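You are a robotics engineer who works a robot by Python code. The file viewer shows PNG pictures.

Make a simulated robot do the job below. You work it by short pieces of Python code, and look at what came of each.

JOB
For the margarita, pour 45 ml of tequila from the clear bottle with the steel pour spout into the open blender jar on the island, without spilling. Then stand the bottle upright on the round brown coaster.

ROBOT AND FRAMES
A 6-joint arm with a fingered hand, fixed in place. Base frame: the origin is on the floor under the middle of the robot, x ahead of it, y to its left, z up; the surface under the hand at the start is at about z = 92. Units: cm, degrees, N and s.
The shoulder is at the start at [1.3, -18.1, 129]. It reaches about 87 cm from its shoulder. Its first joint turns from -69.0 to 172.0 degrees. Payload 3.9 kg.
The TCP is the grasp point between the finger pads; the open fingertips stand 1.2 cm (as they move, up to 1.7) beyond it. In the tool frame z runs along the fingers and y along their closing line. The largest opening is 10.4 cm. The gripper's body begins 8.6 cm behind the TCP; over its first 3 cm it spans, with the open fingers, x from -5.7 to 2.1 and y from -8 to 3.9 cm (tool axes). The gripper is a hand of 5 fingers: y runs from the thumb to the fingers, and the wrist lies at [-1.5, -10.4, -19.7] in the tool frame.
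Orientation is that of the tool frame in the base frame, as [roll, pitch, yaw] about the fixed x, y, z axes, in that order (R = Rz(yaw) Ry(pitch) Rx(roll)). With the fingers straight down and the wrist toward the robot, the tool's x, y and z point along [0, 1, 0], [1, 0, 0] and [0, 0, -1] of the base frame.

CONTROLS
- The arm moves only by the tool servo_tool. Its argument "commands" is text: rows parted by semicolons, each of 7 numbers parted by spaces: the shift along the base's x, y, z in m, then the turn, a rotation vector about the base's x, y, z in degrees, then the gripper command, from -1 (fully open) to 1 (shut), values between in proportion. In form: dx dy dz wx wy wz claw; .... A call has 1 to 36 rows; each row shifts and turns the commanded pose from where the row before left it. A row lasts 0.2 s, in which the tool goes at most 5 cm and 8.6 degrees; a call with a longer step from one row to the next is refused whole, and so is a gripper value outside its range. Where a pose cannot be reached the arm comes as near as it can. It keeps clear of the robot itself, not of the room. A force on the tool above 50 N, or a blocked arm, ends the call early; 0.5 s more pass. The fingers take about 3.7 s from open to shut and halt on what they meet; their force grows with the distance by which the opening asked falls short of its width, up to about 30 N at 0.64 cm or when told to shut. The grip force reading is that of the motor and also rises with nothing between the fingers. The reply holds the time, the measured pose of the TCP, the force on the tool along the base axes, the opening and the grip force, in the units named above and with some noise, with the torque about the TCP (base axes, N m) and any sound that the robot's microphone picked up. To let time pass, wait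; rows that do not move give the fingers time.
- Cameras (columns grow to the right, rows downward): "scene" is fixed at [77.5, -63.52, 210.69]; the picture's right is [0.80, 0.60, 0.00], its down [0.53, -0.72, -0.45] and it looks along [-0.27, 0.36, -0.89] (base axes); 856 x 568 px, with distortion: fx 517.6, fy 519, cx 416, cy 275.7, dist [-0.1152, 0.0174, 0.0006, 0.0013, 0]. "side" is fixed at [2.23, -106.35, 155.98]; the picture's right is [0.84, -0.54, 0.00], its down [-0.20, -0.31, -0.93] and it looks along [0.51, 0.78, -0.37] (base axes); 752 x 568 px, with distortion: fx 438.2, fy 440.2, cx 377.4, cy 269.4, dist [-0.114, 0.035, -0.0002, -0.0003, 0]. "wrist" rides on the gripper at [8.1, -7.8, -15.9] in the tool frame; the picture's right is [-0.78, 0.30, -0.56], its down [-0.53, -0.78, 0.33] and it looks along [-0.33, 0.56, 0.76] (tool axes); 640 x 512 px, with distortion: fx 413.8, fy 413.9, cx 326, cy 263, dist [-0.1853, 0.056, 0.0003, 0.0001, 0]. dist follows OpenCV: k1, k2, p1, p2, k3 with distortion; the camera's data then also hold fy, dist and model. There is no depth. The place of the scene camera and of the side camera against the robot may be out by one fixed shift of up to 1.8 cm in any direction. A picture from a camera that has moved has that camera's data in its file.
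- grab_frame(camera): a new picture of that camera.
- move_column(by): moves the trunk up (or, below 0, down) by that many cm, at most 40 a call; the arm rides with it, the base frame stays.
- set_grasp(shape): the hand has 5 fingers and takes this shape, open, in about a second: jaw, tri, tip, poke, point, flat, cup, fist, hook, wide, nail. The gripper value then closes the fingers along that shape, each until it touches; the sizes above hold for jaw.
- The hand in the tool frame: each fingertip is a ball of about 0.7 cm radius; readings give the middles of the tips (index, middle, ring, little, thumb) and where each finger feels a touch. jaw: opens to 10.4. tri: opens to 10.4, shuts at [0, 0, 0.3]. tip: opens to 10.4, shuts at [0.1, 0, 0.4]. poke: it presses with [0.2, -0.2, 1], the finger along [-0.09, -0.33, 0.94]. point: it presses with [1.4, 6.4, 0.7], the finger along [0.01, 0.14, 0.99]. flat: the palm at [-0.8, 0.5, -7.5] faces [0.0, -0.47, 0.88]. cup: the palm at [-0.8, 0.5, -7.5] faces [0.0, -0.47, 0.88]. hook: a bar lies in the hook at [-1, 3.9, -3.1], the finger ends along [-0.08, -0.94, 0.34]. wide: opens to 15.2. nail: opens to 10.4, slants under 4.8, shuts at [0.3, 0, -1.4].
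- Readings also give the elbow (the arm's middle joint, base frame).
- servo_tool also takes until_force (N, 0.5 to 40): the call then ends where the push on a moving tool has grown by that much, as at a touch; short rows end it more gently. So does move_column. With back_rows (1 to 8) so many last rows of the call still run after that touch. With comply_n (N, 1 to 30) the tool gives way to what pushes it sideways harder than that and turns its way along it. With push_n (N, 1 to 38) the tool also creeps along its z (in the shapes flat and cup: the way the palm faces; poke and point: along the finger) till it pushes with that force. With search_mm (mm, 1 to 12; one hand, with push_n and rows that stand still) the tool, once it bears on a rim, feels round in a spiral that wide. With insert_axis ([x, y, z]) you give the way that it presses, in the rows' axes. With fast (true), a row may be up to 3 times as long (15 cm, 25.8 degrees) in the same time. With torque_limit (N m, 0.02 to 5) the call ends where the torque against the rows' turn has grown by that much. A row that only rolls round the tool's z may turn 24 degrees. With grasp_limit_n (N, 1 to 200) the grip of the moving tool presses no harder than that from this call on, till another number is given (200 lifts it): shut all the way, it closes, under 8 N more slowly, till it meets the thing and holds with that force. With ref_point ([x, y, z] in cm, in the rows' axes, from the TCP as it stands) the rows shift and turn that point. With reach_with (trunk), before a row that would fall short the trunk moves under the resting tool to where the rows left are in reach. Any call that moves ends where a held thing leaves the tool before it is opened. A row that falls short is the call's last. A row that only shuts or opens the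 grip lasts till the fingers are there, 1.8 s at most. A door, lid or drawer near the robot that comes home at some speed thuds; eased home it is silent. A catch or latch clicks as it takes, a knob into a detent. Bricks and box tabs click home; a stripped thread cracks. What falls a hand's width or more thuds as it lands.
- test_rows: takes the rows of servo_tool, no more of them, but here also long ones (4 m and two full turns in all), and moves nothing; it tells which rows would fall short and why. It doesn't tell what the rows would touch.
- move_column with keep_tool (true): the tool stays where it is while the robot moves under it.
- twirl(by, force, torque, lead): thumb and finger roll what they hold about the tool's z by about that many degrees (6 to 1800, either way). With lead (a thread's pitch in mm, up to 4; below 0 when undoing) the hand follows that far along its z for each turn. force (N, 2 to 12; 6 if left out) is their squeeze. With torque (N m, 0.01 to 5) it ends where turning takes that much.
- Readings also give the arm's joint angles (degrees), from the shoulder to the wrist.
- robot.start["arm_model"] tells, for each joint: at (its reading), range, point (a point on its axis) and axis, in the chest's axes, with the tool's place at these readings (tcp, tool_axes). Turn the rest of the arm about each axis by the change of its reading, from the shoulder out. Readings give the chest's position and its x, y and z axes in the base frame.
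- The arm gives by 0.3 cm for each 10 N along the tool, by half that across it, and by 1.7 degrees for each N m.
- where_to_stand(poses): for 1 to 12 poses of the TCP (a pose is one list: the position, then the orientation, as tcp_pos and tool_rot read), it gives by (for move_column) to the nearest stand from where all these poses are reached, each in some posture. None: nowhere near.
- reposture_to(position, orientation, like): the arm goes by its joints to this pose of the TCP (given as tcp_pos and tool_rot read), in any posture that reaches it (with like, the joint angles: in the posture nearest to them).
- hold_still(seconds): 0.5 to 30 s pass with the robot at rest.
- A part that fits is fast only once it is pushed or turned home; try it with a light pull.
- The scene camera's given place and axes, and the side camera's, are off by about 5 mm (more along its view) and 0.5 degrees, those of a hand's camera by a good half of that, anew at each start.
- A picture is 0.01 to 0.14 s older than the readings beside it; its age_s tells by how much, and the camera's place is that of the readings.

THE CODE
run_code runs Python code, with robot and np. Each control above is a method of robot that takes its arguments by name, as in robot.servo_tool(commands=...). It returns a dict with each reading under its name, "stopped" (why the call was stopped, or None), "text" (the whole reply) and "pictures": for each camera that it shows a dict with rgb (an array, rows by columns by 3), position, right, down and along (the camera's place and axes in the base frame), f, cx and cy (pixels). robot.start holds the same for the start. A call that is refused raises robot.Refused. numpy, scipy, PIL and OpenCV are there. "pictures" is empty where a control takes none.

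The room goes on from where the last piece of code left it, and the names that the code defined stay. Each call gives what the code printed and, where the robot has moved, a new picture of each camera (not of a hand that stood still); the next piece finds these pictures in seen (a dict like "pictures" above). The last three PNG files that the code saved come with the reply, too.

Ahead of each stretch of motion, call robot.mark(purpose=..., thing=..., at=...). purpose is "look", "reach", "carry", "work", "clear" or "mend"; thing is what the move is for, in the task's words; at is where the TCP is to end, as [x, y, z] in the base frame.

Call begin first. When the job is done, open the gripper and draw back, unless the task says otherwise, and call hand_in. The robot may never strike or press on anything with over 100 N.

Request:
begin()

```text
The code runs in /workdir/runs/start0.
time: 0.0
tcp_pos: [50.66, -34.29, 156.54]
tool_rot: [-179.9, -0.1, 90.0]
ft_force: [-1.0, 0.5, -0.5]
moment: [-0.01, 0.0, 0.05]
opening: 10.36
grip_force: 0.1
shape: jaw
fingertips: [[0.54, 5.84, 0.25], [-1.13, 5.84, 0.44], [-2.76, 5.89, -0.02], [-4.24, 5.63, -1.95], [-0.01, -5.87, 0.25]]
joint angles: [130.1, 10.3, 0.0, 23.0, -0.6, -115.4, -10.6]
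elbow: [24.61, -24.02, 152.13]
trunk travel left (down, up): [-39.2, 6.5]
chest position: [-2.59, -0.33, 128.79]
chest axes: [[0.9999, -0.0002, -0.0137], [0.0002, 1.0, 0.0027], [0.0137, -0.0027, 0.9999]]
at 0 s; pictures: scene, wrist, side
```

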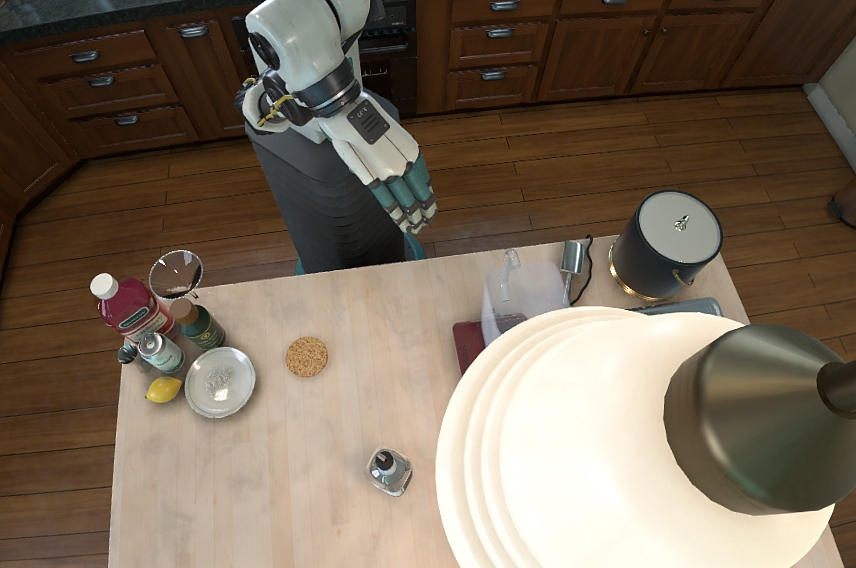

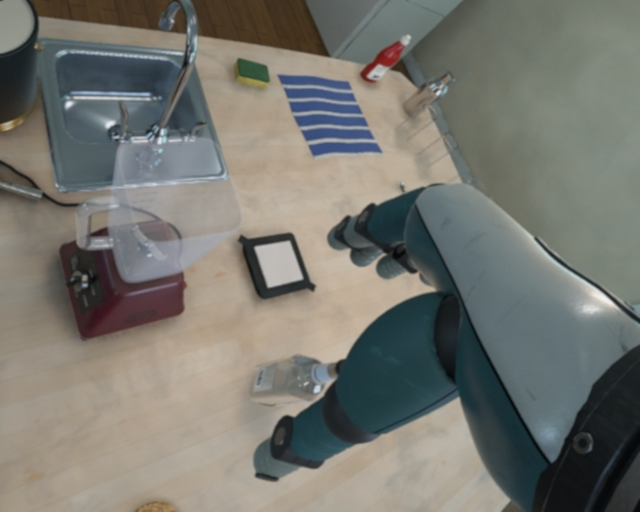

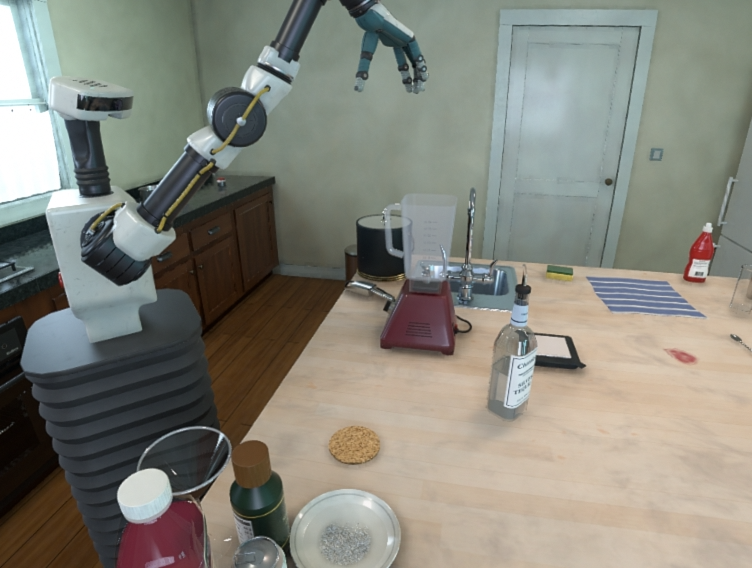

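```python
import cv2, json
from PIL import Image
s=robot.start
for k,v in s.items():
    if k!='pictures': print(k, v)
for c,p in s['pictures'].items():
    print(c,{k:v for k,v in p.items() if k!='rgb'})
def crop(p,box,sc,name):
    im=Image.fromarray(p['rgb'] if isinstance(p,dict) else p).crop(box)
    im=im.resize((int(im.width*sc),int(im.height*sc)),Image.BICUBIC); im.save(name)
P=s['pictures']
crop(P['side'],(470,250,570,430),6,'a.png')
crop(P['side'],(360,180,490,370),5,'b.png')
crop(P['scene'],(350,430,430,510),10,'c.png')
```

```text
stopped None
text time: 0.0
tcp_pos: [50.66, -34.29, 156.54]
tool_rot: [-179.9, -0.1, 90.0]
ft_force: [-1.0, 0.5, -0.5]
moment: [-0.01, 0.0, 0.05]
opening: 10.36
grip_force: 0.1
shape: jaw
fingertips: [[0.54, 5.84, 0.25], [-1.13, 5.84, 0.44], [-2.76, 5.89, -0.02], [-4.24, 5.63, -1.95], [-0.01, -5.87, 0.25]]
joint angles: [130.1, 10.3, 0.0, 23.0, -0.6, -115.4, -10.6]
elbow: [24.61, -24.02, 152.13]
trunk travel left (down, up): [-39.2, 6.5]
chest position: [-2.59, -0.33, 128.79]
chest axes: [[0.9999, -0.0002, -0.0137], [0.0002, 1.0, 0.0027], [0.0137, -0.0027, 0.9999]]
time 0.0
tcp_pos [50.66, -34.29, 156.54]
tool_rot [-179.9, -0.1, 90.0]
ft_force [-1.0, 0.5, -0.5]
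moment [-0.01, 0.0, 0.05]
opening 10.36
grip_force 0.1
shape jaw
fingertips [[0.54, 5.84, 0.25], [-1.13, 5.84, 0.44], [-2.76, 5.89, -0.02], [-4.24, 5.63, -1.95], [-0.01, -5.87, 0.25]]
joint angles [130.1, 10.3, 0.0, 23.0, -0.6, -115.4, -10.6]
elbow [24.61, -24.02, 152.13]
trunk travel left (down, up) [-39.2, 6.5]
chest position [-2.59, -0.33, 128.79]
chest axes [[0.9999, -0.0002, -0.0137], [0.0002, 1.0, 0.0027], [0.0137, -0.0027, 0.9999]]
arm_model {'at': [130.09, 10.33, 0.0, 23.0, -0.56, -115.35, -10.61], 'range': [[-66.0, 170.0], [-23.0, 147.0], [0.0, 0.0], [2.0, 144.0], [-164.0, 164.0], [-115.0, 115.0], [-172.0, 172.0]], 'point': [[3.83, -10.82, 0.14], [3.83, -17.79, 0.15], [11.29, -19.55, 6.46], [26.78, -23.66, 23.45], [33.7, -25.45, 30.66], [41.86, -34.88, 48.19], [45.23, -34.9, 43.84]], 'axis': [[0.0, -1.0, 0.0027], [0.645, -0.0021, -0.7642], [0.0, 0.0, 0.0], [-0.1371, -0.9841, -0.1131], [0.44, -0.1628, 0.8831], [-0.1459, -0.9833, -0.1086], [0.6124, -0.0035, -0.7905]], 'slides': [False, False, False, False, False, False, False], 'tcp': [52.57, -33.47, 28.6], 'tool_axes': [[0.0003, 1.0, -0.0043], [0.9999, -0.0002, 0.0133], [0.0133, -0.0043, -0.9999]]}
scene {'position': array([ 77.5 , -63.52, 210.69]), 'right': array([0.8019, 0.5975, 0.    ]), 'down': array([ 0.5341, -0.7168, -0.4483]), 'along': array([-0.2679,  0.3595, -0.8939]), 'f': 517.6, 'cx': 416.0, 'cy': 275.7, 'fy': 519.0, 'dist': array([-0.1152,  0.0174,  0.0006,  0.0013,  0.    ]), 'model': 'radial', 'age_s': 0.038}
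wrist {'position': array([ 42.84, -26.15, 172.24]), 'right': array([ 0.2962, -0.7771,  0.5553]), 'down': array([-0.7773, -0.5339, -0.3327]), 'along': array([ 0.5551, -0.333 , -0.7622]), 'f': 413.8, 'cx': 326.0, 'cy': 263.0, 'fy': 413.9, 'dist': array([-1.853e-01,  5.600e-02,  3.000e-04,  1.000e-04,  0.000e+00]), 'model': 'radial', 'age_s': 0.053}
side {'position': array([   2.23, -106.35,  155.98]), 'right': array([ 0.8393, -0.5437,  0.    ]), 'down': array([-0.2002, -0.309 , -0.9298]), 'along': array([ 0.5055,  0.7803, -0.3682]), 'f': 438.2, 'cx': 377.4, 'cy': 269.4, 'fy': 440.2, 'dist': array([-0.114 ,  0.035 , -0.0002, -0.0003,  0.    ]), 'model': 'radial', 'age_s': 0.023}
at 0 s; pictures: a.png, b.png, c.png
```

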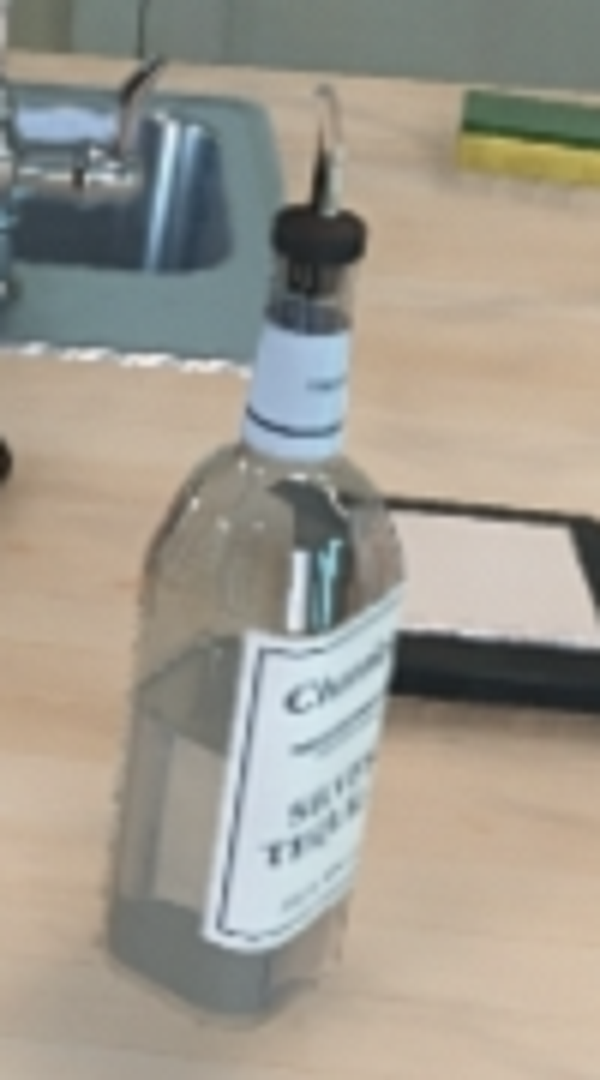

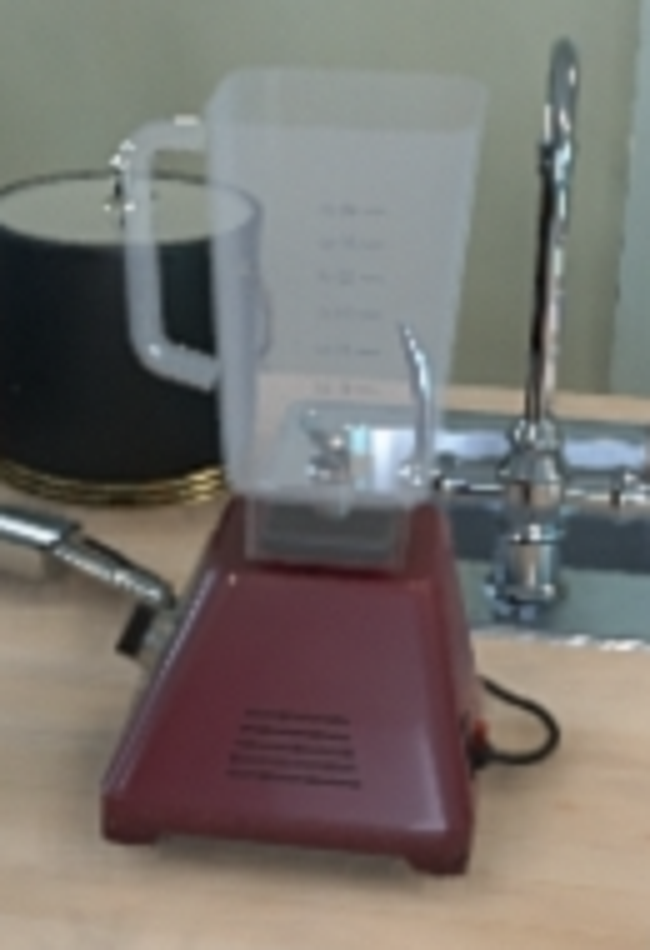

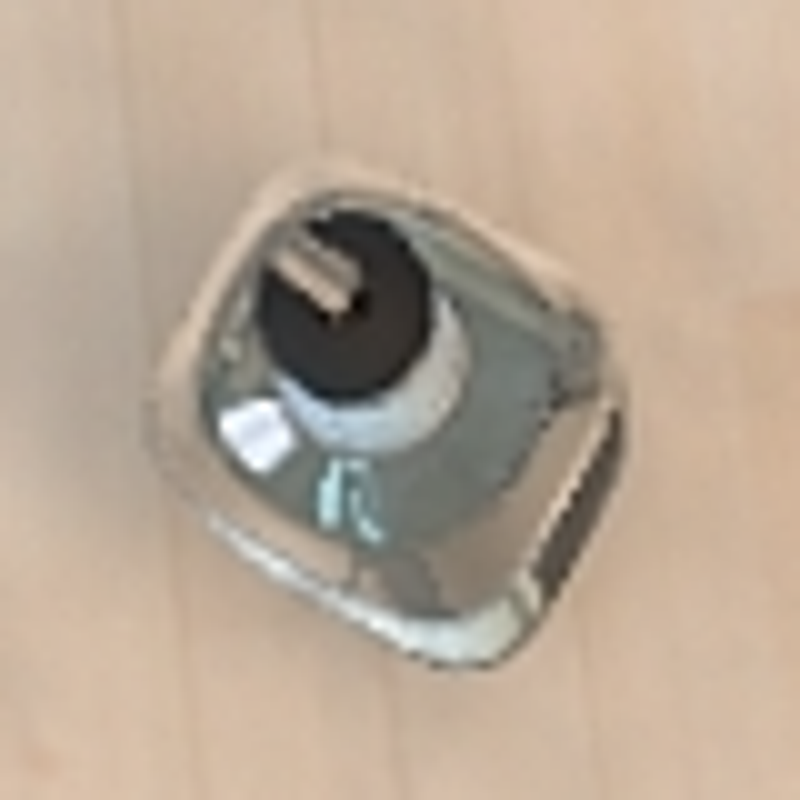

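```python
def avg(cam,n=8):
    fr=[robot.grab_frame(camera=cam)['pictures'][cam] for i in range(n)]
    p=dict(fr[-1]); p['rgb']=np.mean([f['rgb'].astype(float) for f in fr],0).round().astype(np.uint8)
    for k in ['position','right','down','along']: p[k]=np.mean([f[k] for f in fr],0)
    return p
def Kd(p): return np.array([[p['f'],0,p['cx']],[0,p['fy'],p['cy']],[0,0,1.]]),np.array(p['dist'],float)
def Rc(p): return np.array([p['right'],p['down'],p['along']],float)
def ray(p,uv):
    K,d=Kd(p)
    x=cv2.undistortPointsIter(np.array([[uv]],float),K,d,None,None,(3,100,1e-9))[0,0]
    v=Rc(p).T@np.array([x[0],x[1],1]); return np.array(p['position'],float),v/np.linalg.norm(v)
def onz(p,uv,z):
    o,v=ray(p,uv); return o+v*(z-o[2])/v[2]
def proj(p,X):
    X=np.atleast_2d(np.array(X,float)); K,d=Kd(p)
    Y=(X-p['position'])@Rc(p).T
    return cv2.projectPoints(Y,np.zeros(3),np.zeros(3),K,d)[0][:,0]
def tri(*obs):
    A=np.zeros((3,3));b=np.zeros(3);rs=[ray(*o) for o in obs]
    for o,v in rs:
        M=np.eye(3)-np.outer(v,v);A+=M;b+=M@o
    X=np.linalg.solve(A,b)
    return X.round(2),[round(float(np.linalg.norm(np.cross(X-o,v))),2) for o,v in rs]
np.set_printoptions(precision=2,suppress=True,linewidth=160)
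A0={c:avg(c) for c in ['scene','side','wrist']}
crop(A0['wrist'],(230,330,370,430),8,'a.png')
crop(A0['wrist'],(40,110,270,350),4.5,'b.png')
crop(A0['scene'],(440,225,610,385),6,'c.png')
print(robot.grab_frame(camera='side')['text'])
```

```text
taken
at 0 s; pictures: a.png, b.png, c.png
```

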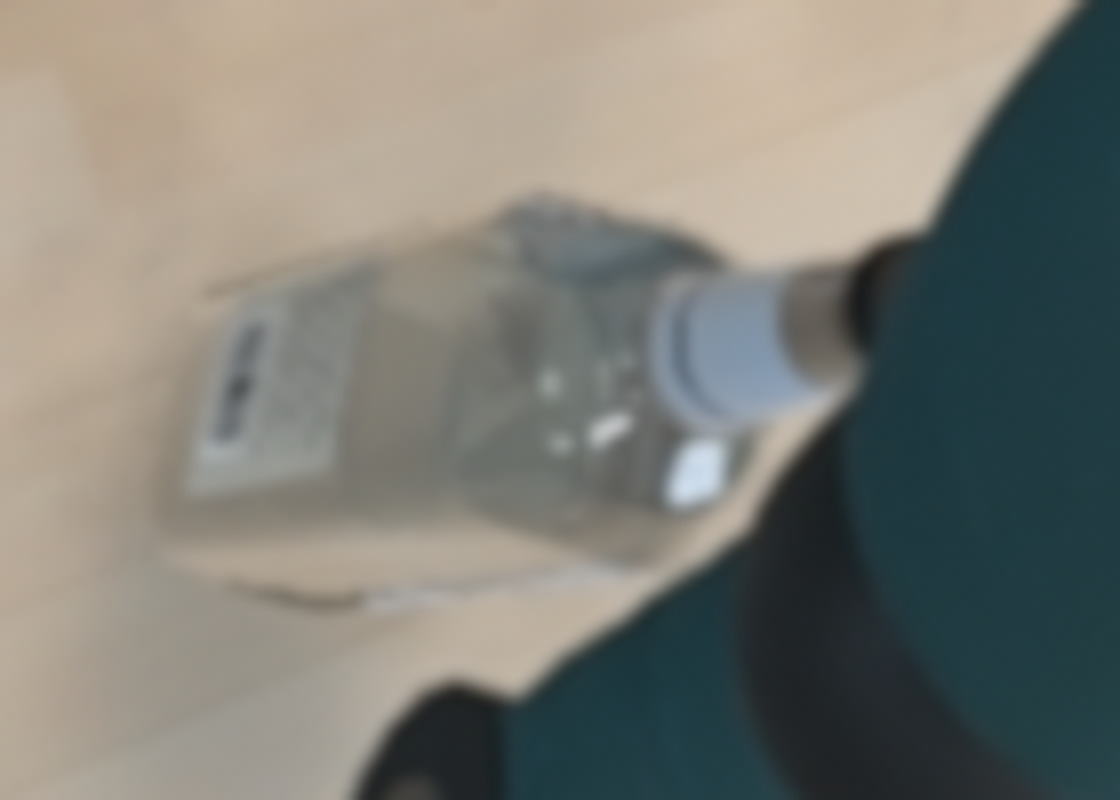

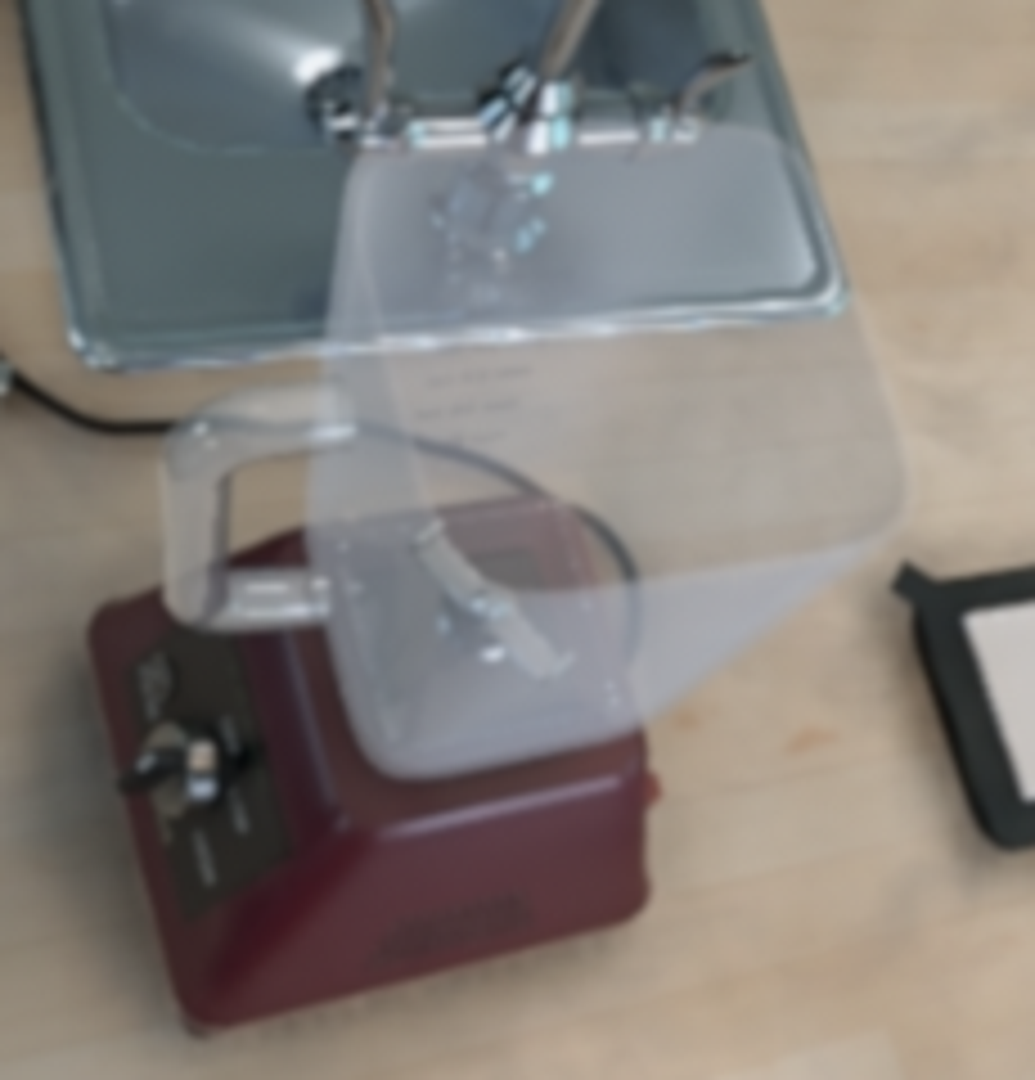

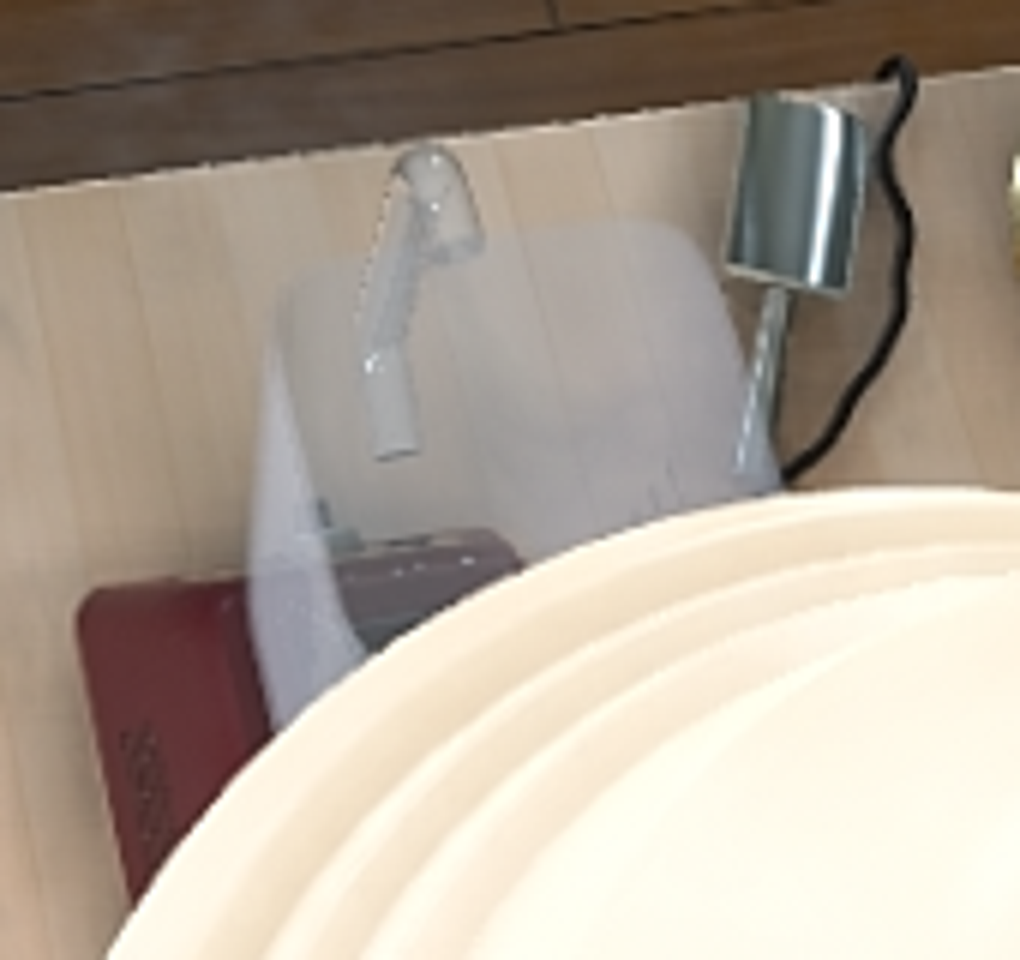

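```python
def U(box,sc,x,y): return (box[0]+x/sc-0.5,box[1]+y/sc-0.5)
S,D,W=A0['scene'],A0['side'],A0['wrist']
print('cap top',tri((S,U((350,430),10,342,295)),(D,U((470,250),6,320,222))))
print('spout tip',tri((S,U((350,430),10,280,255)),(D,U((470,250),6,325,90))))
print('coaster',tri((S,(306.5,356.5)),(D,(354.5,443.5))), onz(S,(306.5,356.5),92.5),onz(D,(354.5,443.5),92.5))
print('neck label bottom',tri((W,U((230,330),8,700,352)),(D,U((470,250),6,293,440))))
print('blender base corner',tri((W,U((40,110),4.5,195,1030)),(D,U((360,180),5,108,835)),(S,U((440,225),6,85,600))))
print('handle top',tri((W,U((40,110),4.5,200,430)),(D,U((360,180),5,140,140)),(S,U((440,225),6,430,165))))
for nm,p,box,sc,pts in [('W',W,(40,110),4.5,[(355,155),(790,125),(910,510),(480,595)]),('D',D,(360,180),5,[(230,70),(487,80),(478,128),(210,120)]),('S',S,(440,225),6,[(290,280),(680,225)])]:
    for z in [126,128,130,132]:
        print(nm,z,[onz(p,U(box,sc,*q),z)[:2] for q in pts])
crop(D,(505,255,545,310),18,'a.png')
crop(S,(368,443,402,477),28,'b.png')
crop(D,(330,0,450,110),8,'c.png')
```

```text
cap top (array([ 66.78, -58.02, 122.49]), [0.1, 0.1])
spout tip (array([ 66.1 , -58.28, 127.15]), [0.27, 0.27])
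coaster (array([ 34.25, -48.91,  93.55]), [0.12, 0.12]) [ 33.96 -48.88  92.5 ] [ 34.73 -47.82  92.5 ]
neck label bottom (array([ 66.24, -57.62, 114.26]), [0.79, 0.79])
blender base corner (array([ 57.53, -22.29,  94.22]), [0.5, 0.28, 0.53])
handle top (array([ 63.4 , -16.54, 129.25]), [0.78, 0.47, 0.62])
W 126 [array([ 73.52, -14.22]), array([ 83.68, -23.34]), array([ 74.1 , -32.77]), array([ 64.36, -24.02])]
W 128 [array([ 72.19, -14.74]), array([ 81.92, -23.46]), array([ 72.74, -32.49]), array([ 63.43, -24.11])]
W 130 [array([ 70.87, -15.25]), array([ 80.15, -23.58]), array([ 71.39, -32.2 ]), array([ 62.5, -24.2])]
W 132 [array([ 69.54, -15.77]), array([ 78.38, -23.7 ]), array([ 70.04, -31.91]), array([ 61.57, -24.3 ])]
D 126 [array([88.17,  9.18]), array([100.64,  -2.19]), array([ 90.87, -12.01]), array([78.53, -1.87])]
D 128 [array([82.44,  1.48]), array([94.08, -9.13]), array([ 84.96, -18.3 ]), array([73.44, -8.84])]
D 130 [array([76.71, -6.23]), array([ 87.51, -16.08]), array([ 79.04, -24.6 ]), array([ 68.35, -15.81])]
D 132 [array([ 70.97, -13.94]), array([ 80.95, -23.03]), array([ 73.13, -30.89]), array([ 63.26, -22.78])]
S 126 [array([ 62.17, -20.81]), array([ 70.91, -11.89])]
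S 128 [array([ 62.53, -21.82]), array([ 71.07, -13.11])]
S 130 [array([ 62.89, -22.83]), array([ 71.22, -14.33])]
S 132 [array([ 63.26, -23.83]), array([ 71.38, -15.55])]
at 0 s; pictures: a.png, b.png, c.png
```

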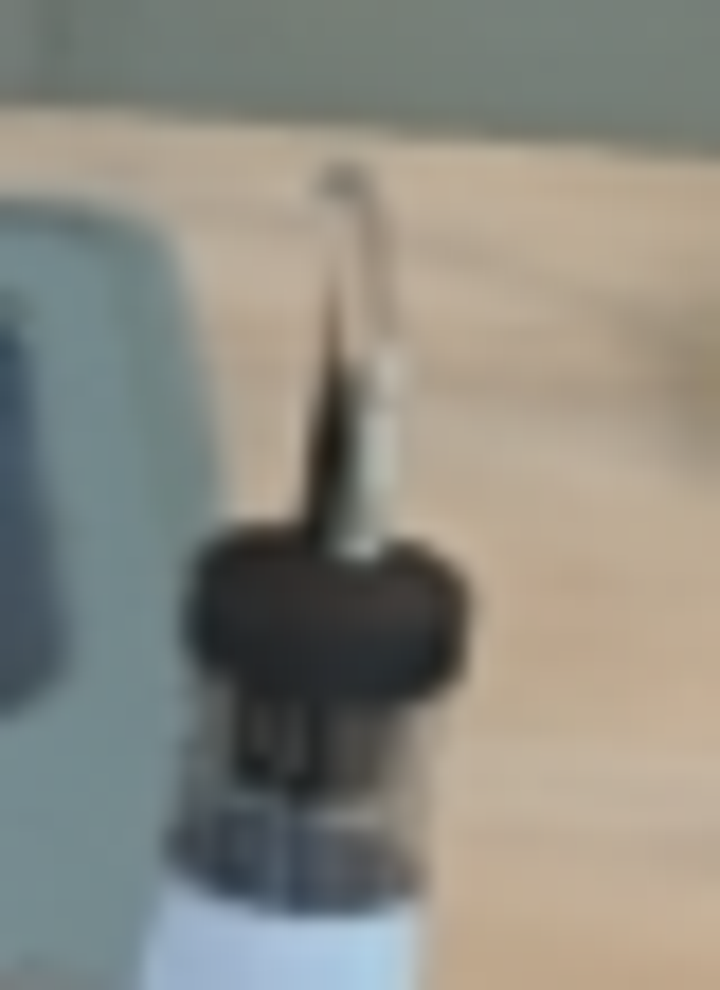

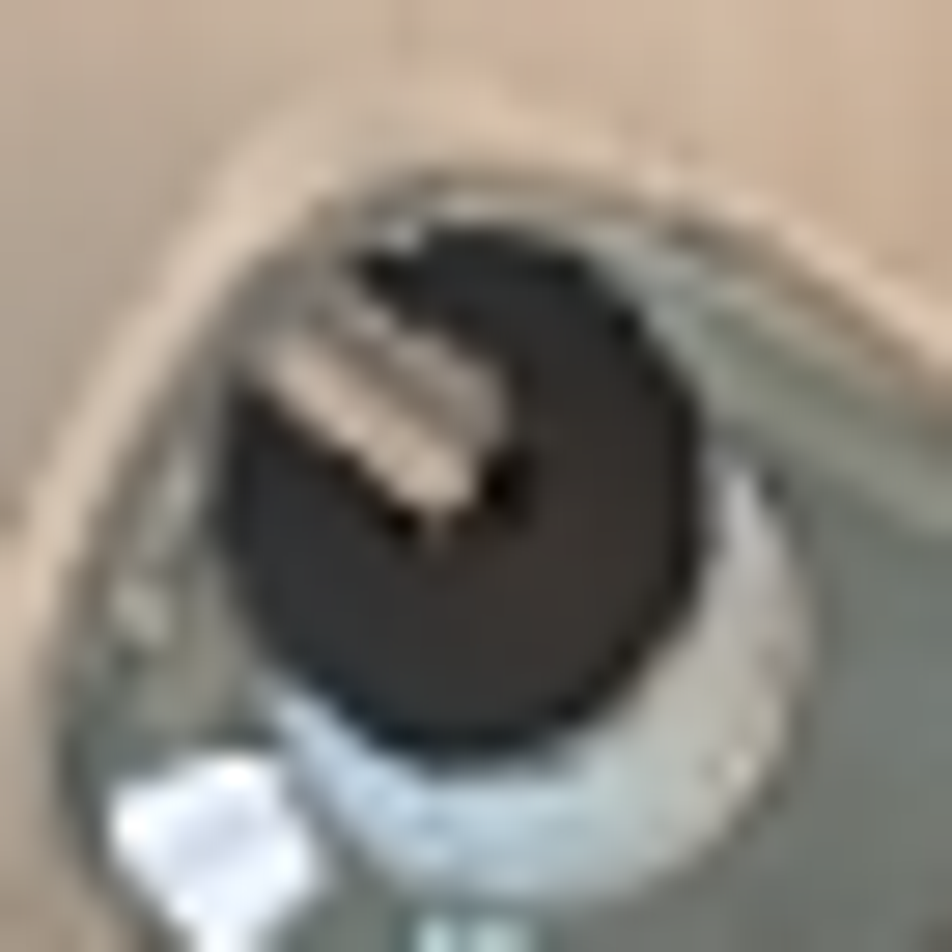

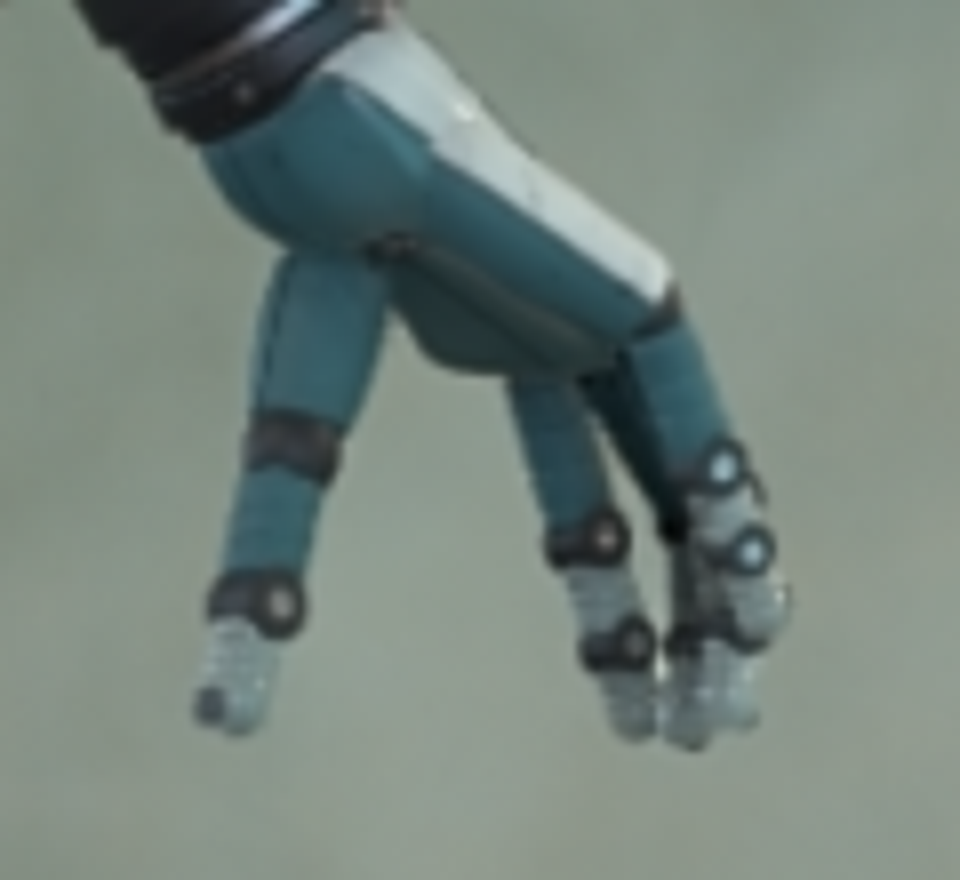

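```python
from scipy.spatial.transform import Rotation as Rot
def RR(r): return Rot.from_euler('xyz',r['tool_rot'],degrees=True).as_matrix()
def tips(r): return np.array(r['fingertips'])@RR(r).T+np.array(r['tcp_pos'])
def overlay(p,box,sc,name,pts=None,lines=None,rad=4):
    im=Image.fromarray(p['rgb']).crop(box); im=np.array(im.resize((int(im.width*sc),int(im.height*sc)),Image.BICUBIC)).copy()
    f=lambda X:((proj(p,X)+0.5-np.array(box[:2]))*sc).round().astype(np.int32)
    if pts is not None:
        for q in f(pts): cv2.circle(im,(int(q[0]),int(q[1])),rad,(255,0,0),-1)
    for L in (lines or []): cv2.polylines(im,[f(L)],False,(255,0,0),1)
    Image.fromarray(im).save(name)
T=tips(s);print(T)
overlay(D,(330,0,450,110),8,'a.png',T)
overlay(S,(350,150,460,260),8,'b.png',T)
overlay(W,(220,180,480,500),3,'c.png',T)
```

```text
[[ 56.5  -33.75 156.28]
 [ 56.5  -35.42 156.09]
 [ 56.55 -37.05 156.54]
 [ 56.29 -38.53 158.47]
 [ 44.79 -34.3  156.3 ]]
at 0 s; pictures: a.png, b.png, c.png
```

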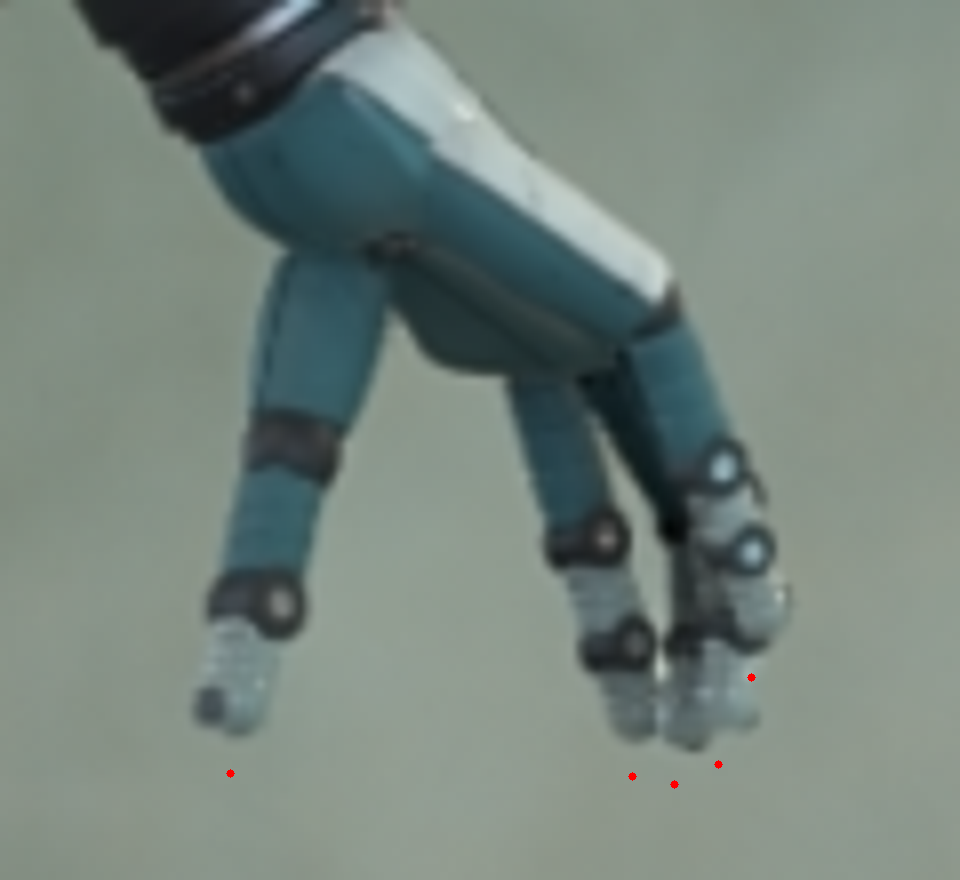

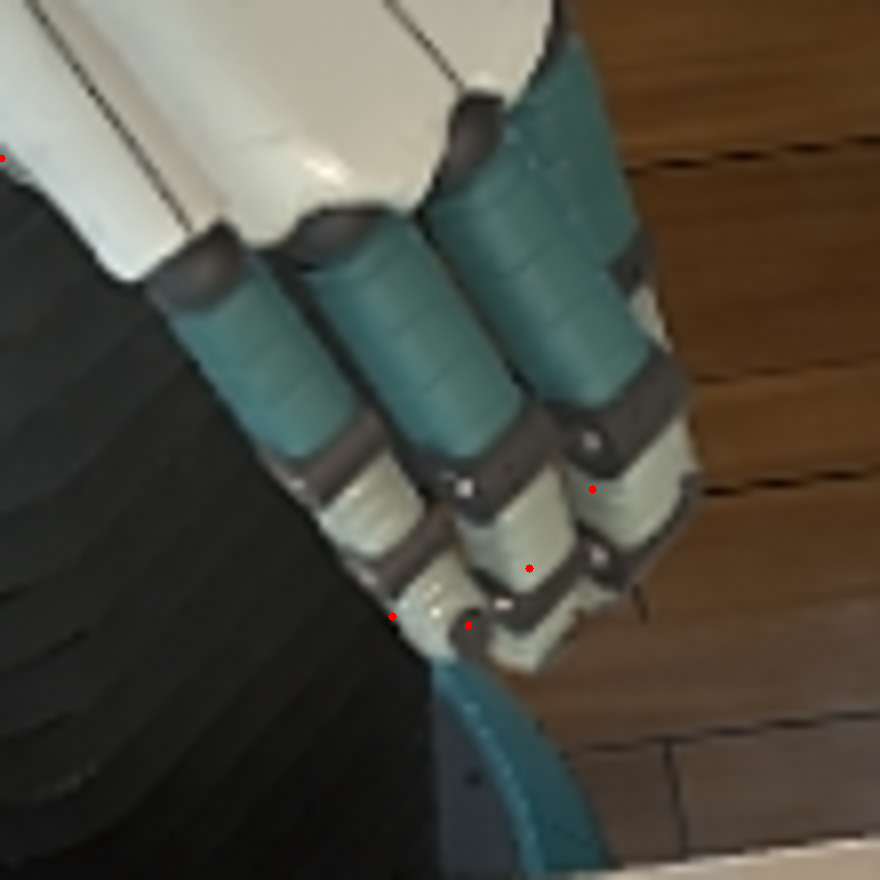

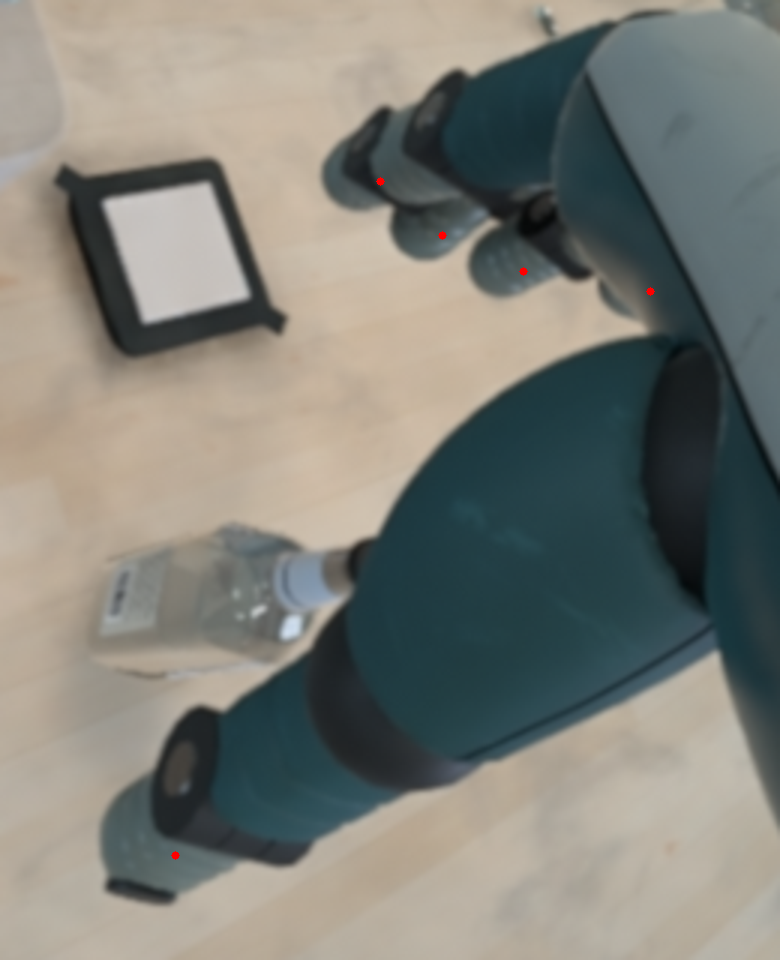

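```python
for t in [2,2,2,5,5]:
    r=robot.hold_still(seconds=t); print(t,r['time'],r['ft_force'],r['moment'])
print(r['text']); print(r.keys())
```

```text
2 2.0 [0.3, -1.7, 0.7] [0.0, 0.0, -0.01]
2 4.0 [0.3, -0.6, 0.4] [-0.01, -0.02, 0.01]
2 6.0 [-0.2, -0.1, 1.0] [-0.02, -0.01, 0.0]
5 11.0 [0.0, 0.3, 1.1] [0.04, -0.02, -0.02]
5 16.0 [1.2, -0.6, -0.5] [-0.01, 0.02, 0.0]
time: 16.0
tcp_pos: [50.65, -34.27, 156.58]
tool_rot: [-179.8, -0.1, 90.0]
ft_force: [1.2, -0.6, -0.5]
mean force: [0.03, -0.05, -0.05]
moment: [-0.01, 0.02, 0.0]
opening: 10.36
grip_force: 0.1
shape: jaw
fingertips: [[0.54, 5.84, 0.25], [-1.13, 5.84, 0.44], [-2.76, 5.89, -0.02], [-4.24, 5.63, -1.95], [-0.01, -5.87, 0.25]]
joint angles: [130.6, 10.3, 0.0, 22.0, -0.6, -114.9, -10.6]
elbow: [24.42, -24.25, 151.85]
trunk travel left (down, up): [-39.2, 6.5]
chest position: [-2.6, -0.32, 128.79]
chest axes: [[0.9999, 0.0, -0.0136], [0.0, 1.0, 0.0027], [0.0136, -0.0027, 0.9999]]
dict_keys(['stopped', 'text', 'time', 'tcp_pos', 'tool_rot', 'ft_force', 'mean force', 'moment', 'opening', 'grip_force', 'shape', 'fingertips', 'joint angles', 'elbow', 'trunk travel left (down, up)', 'chest position', 'chest axes', 'pictures'])
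at 16 s; pictures: scene, wrist, side
```

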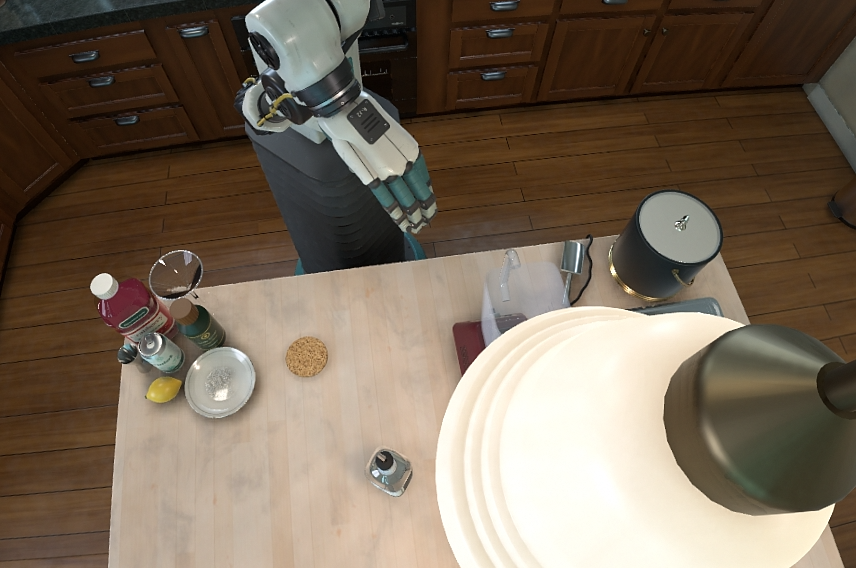

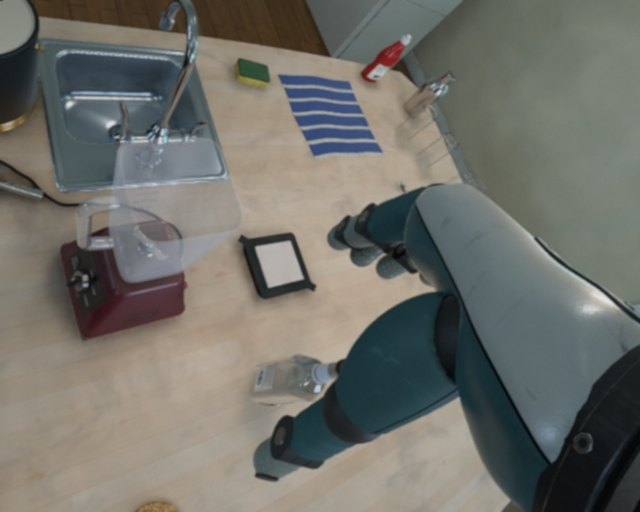

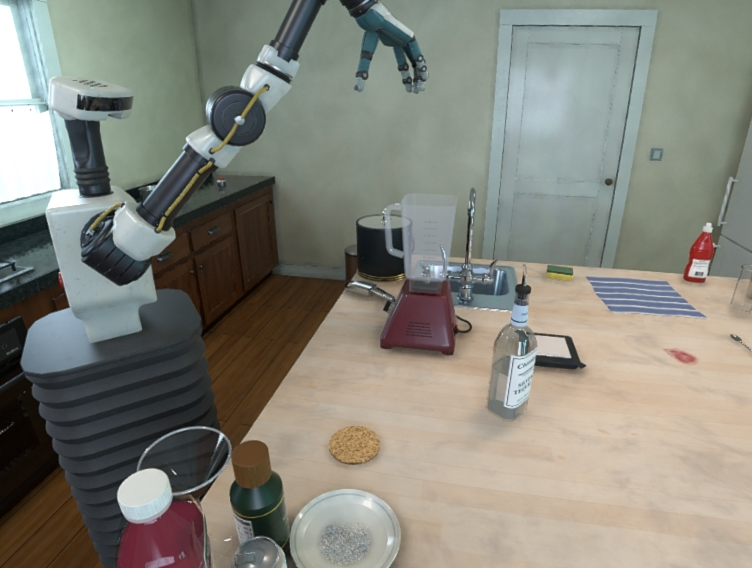

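```python
crop(D,(520,240,752,380),5,'a.png')
crop(W,(210,20,450,310),4,'b.png')
crop(D,(478,315,548,430),9,'c.png')
```

```text
at 16 s; pictures: a.png, b.png, c.png
```

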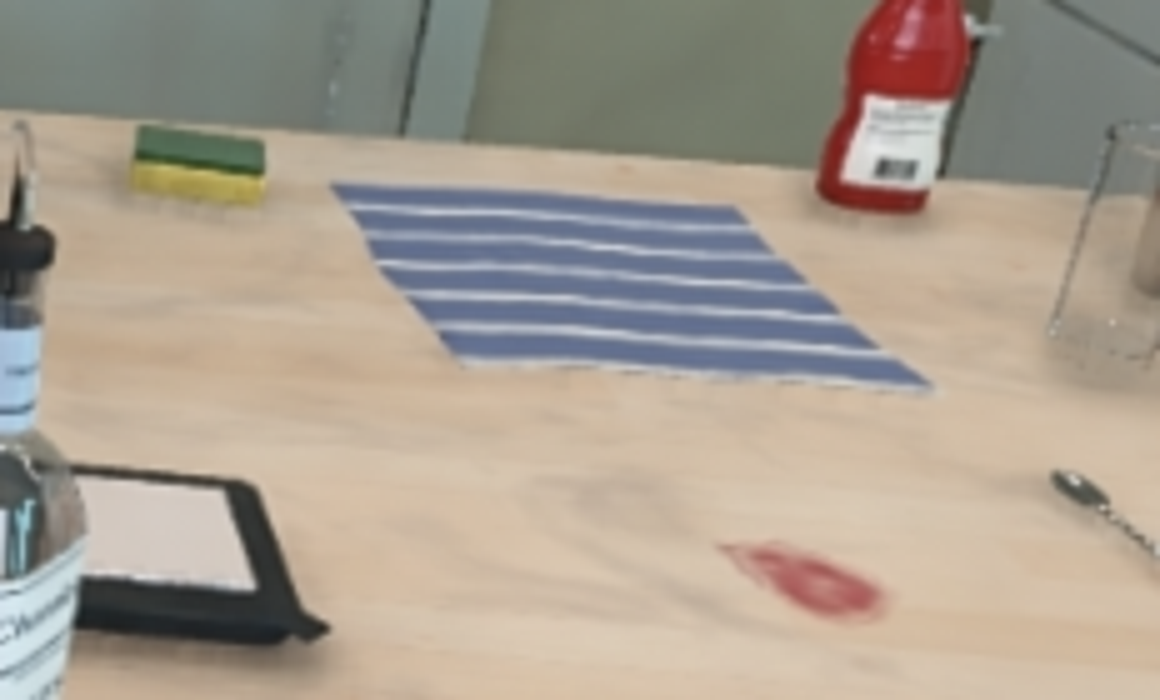

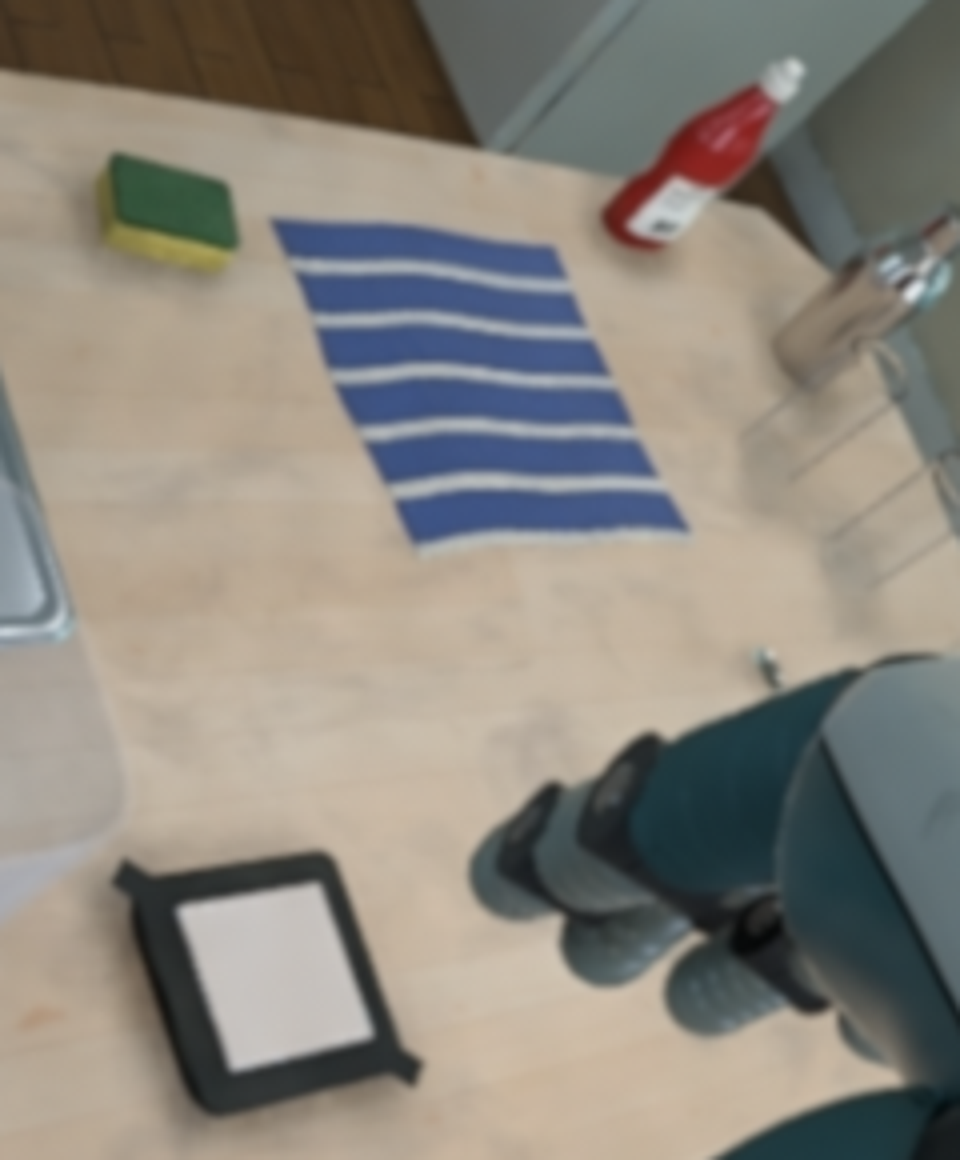

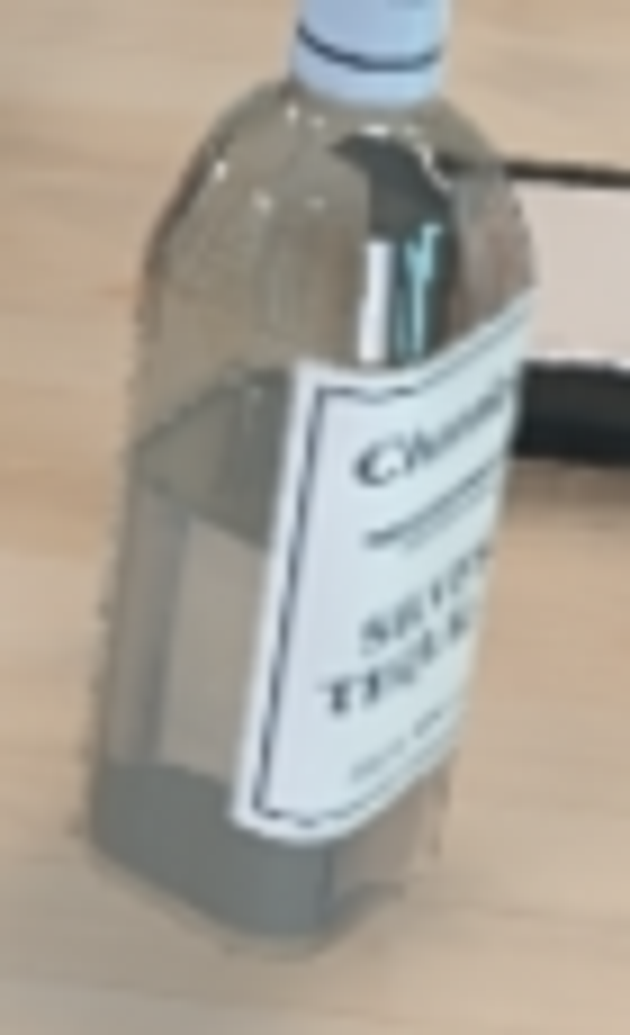

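```python
from scipy.optimize import least_squares
Da=lambda x,y:U((520,240),5,x,y); Wb=lambda x,y:U((210,20),4,x,y)
# name: (obs list, z prior or None)
PT={
't1':([('D',Da(332,185)),('W',Wb(272,219))],92.3),
't2':([('D',Da(736,207)),('W',Wb(553,247))],92.3),
't3':([('D',Da(940,392)),('W',Wb(695,543))],92.3),
't4':([('D',Da(463,365)),('W',Wb(421,556))],92.3),
'l1':([('D',Da(225,490)),('W',Wb(321,883))],None),
'l2':([('D',Da(256,590)),('W',Wb(374,1036))],None),
'st':([('D',Da(624,170)),('W',Wb(478,175))],92.0),
'cap':([('S',U((368,443),28,462,478)),('D',U((505,255),18,332,570))],None),
'co':([('S',(306.5,356.3)),('D',(354.5,443.5))],92.5),
'bb':([('W',U((40,110),4.5,195,1022)),('D',U((360,180),5,108,800)),('S',U((440,225),6,88,598)))],None),
'ht':([('W',U((40,110),4.5,200,440)),('D',U((360,180),5,143,143)),('S',U((440,225),6,430,172)))],None),
'nk':([('W',U((230,330),8,718,350)),('D',U((478,315),9,368,66)),('S',U((368,443),28,540,635)))],None),
}
KN=[('D',U((330,0),8,235,705),T[4]),('D',U((330,0),8,632,713),T[0]),('D',U((330,0),8,688,721),T[1]),('D',U((330,0),8,730,703),T[2]),('D',U((330,0),8,758,612),T[3]),('S',U((350,150),8,440,618),T[3])]
CAM={'S':S,'D':D,'W':W}
def adj(p,dp,dr):
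    q=dict(p); R=Rot.from_rotvec(np.radians(dr)).as_matrix()
    q['position']=np.array(p['position'])+dp
    for k in ['right','down','along']: q[k]=R@np.array(p[k])
    return q
def cams(x):
    out={'S':adj(S,x[0:3]+x[3:6],x[6:9]),'D':adj(D,x[0:3]+x[9:12],x[12:15])}
    for k in CAM:
        if k[0]=='W': out[k]=adj(CAM[k],Rc(CAM[k]).T@x[15:18],Rc(CAM[k]).T@x[18:21])
    return out
def BA():
    names=list(PT)
    x0=np.r_[np.zeros(22),np.concatenate([tri(*[(CAM[c],uv) for c,uv in PT[n][0]])[0] for n in names])]
    def res(x):
        C=cams(x); r=[x[0:3]/0.9,x[3:6]/0.35,x[6:9]/0.3,x[9:12]/0.35,x[12:15]/0.3,x[15:18]/0.2,x[18:21]/0.2,[x[21]/0.4]]
        for i,n in enumerate(names):
            X=x[22+3*i:25+3*i]
            for c,uv in PT[n][0]: r.append((proj(C[c],X)[0]-uv)/(1.5 if n in('bb','ht') else 0.6))
            if PT[n][1]: r.append([(X[2]-PT[n][1]-x[21])/0.2])
        for c,uv,X in KN: r.append((proj(C[c],X)[0]-uv)/1.2)
        return np.concatenate(r)
    o=least_squares(res,x0); print(o.cost,o.x[:22])
    return o.x,{n:o.x[22+3*i:25+3*i] for i,n in enumerate(names)}
xb,pts=BA(); print(pts); C=cams(xb)
def sq(c,a,b,yaw,z,n=5):
    t=np.linspace(0,2*np.pi,100); x=a*np.sign(np.cos(t))*abs(np.cos(t))**(2/n); y=b*np.sign(np.sin(t))*abs(np.sin(t))**(2/n)
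    cs,sn=np.cos(np.radians(yaw)),np.sin(np.radians(yaw))
    return np.c_[c[0]+cs*x-sn*y,c[1]+sn*x+cs*y,np.full(100,z)]
bc=(pts['cap'][:2]+pts['nk'][:2])/2
L=[sq(bc,3.65,3.65,7,z) for z in (92.2,109)]
overlay(C['D'],(478,315,548,430),9,'a.png',lines=L+[sq(bc,3.35,3.35,7,103)])
overlay(C['S'],(350,430,430,510),10,'b.png',lines=L)
overlay(C['W'],(230,330,370,430),8,'c.png',lines=L+[sq(bc,3.35,3.35,7,103)])
```

```text
Traceback (most recent call last):
  File "code7", line 15
    'bb':([('W',U((40,110),4.5,195,1022)),('D',U((360,180),5,108,800)),('S',U((440,225),6,88,598)))],None),
                                                                                                  ^
SyntaxError: closing parenthesis ')' does not match opening parenthesis '['
at 16 s; pictures: none, as the robot has not moved
```

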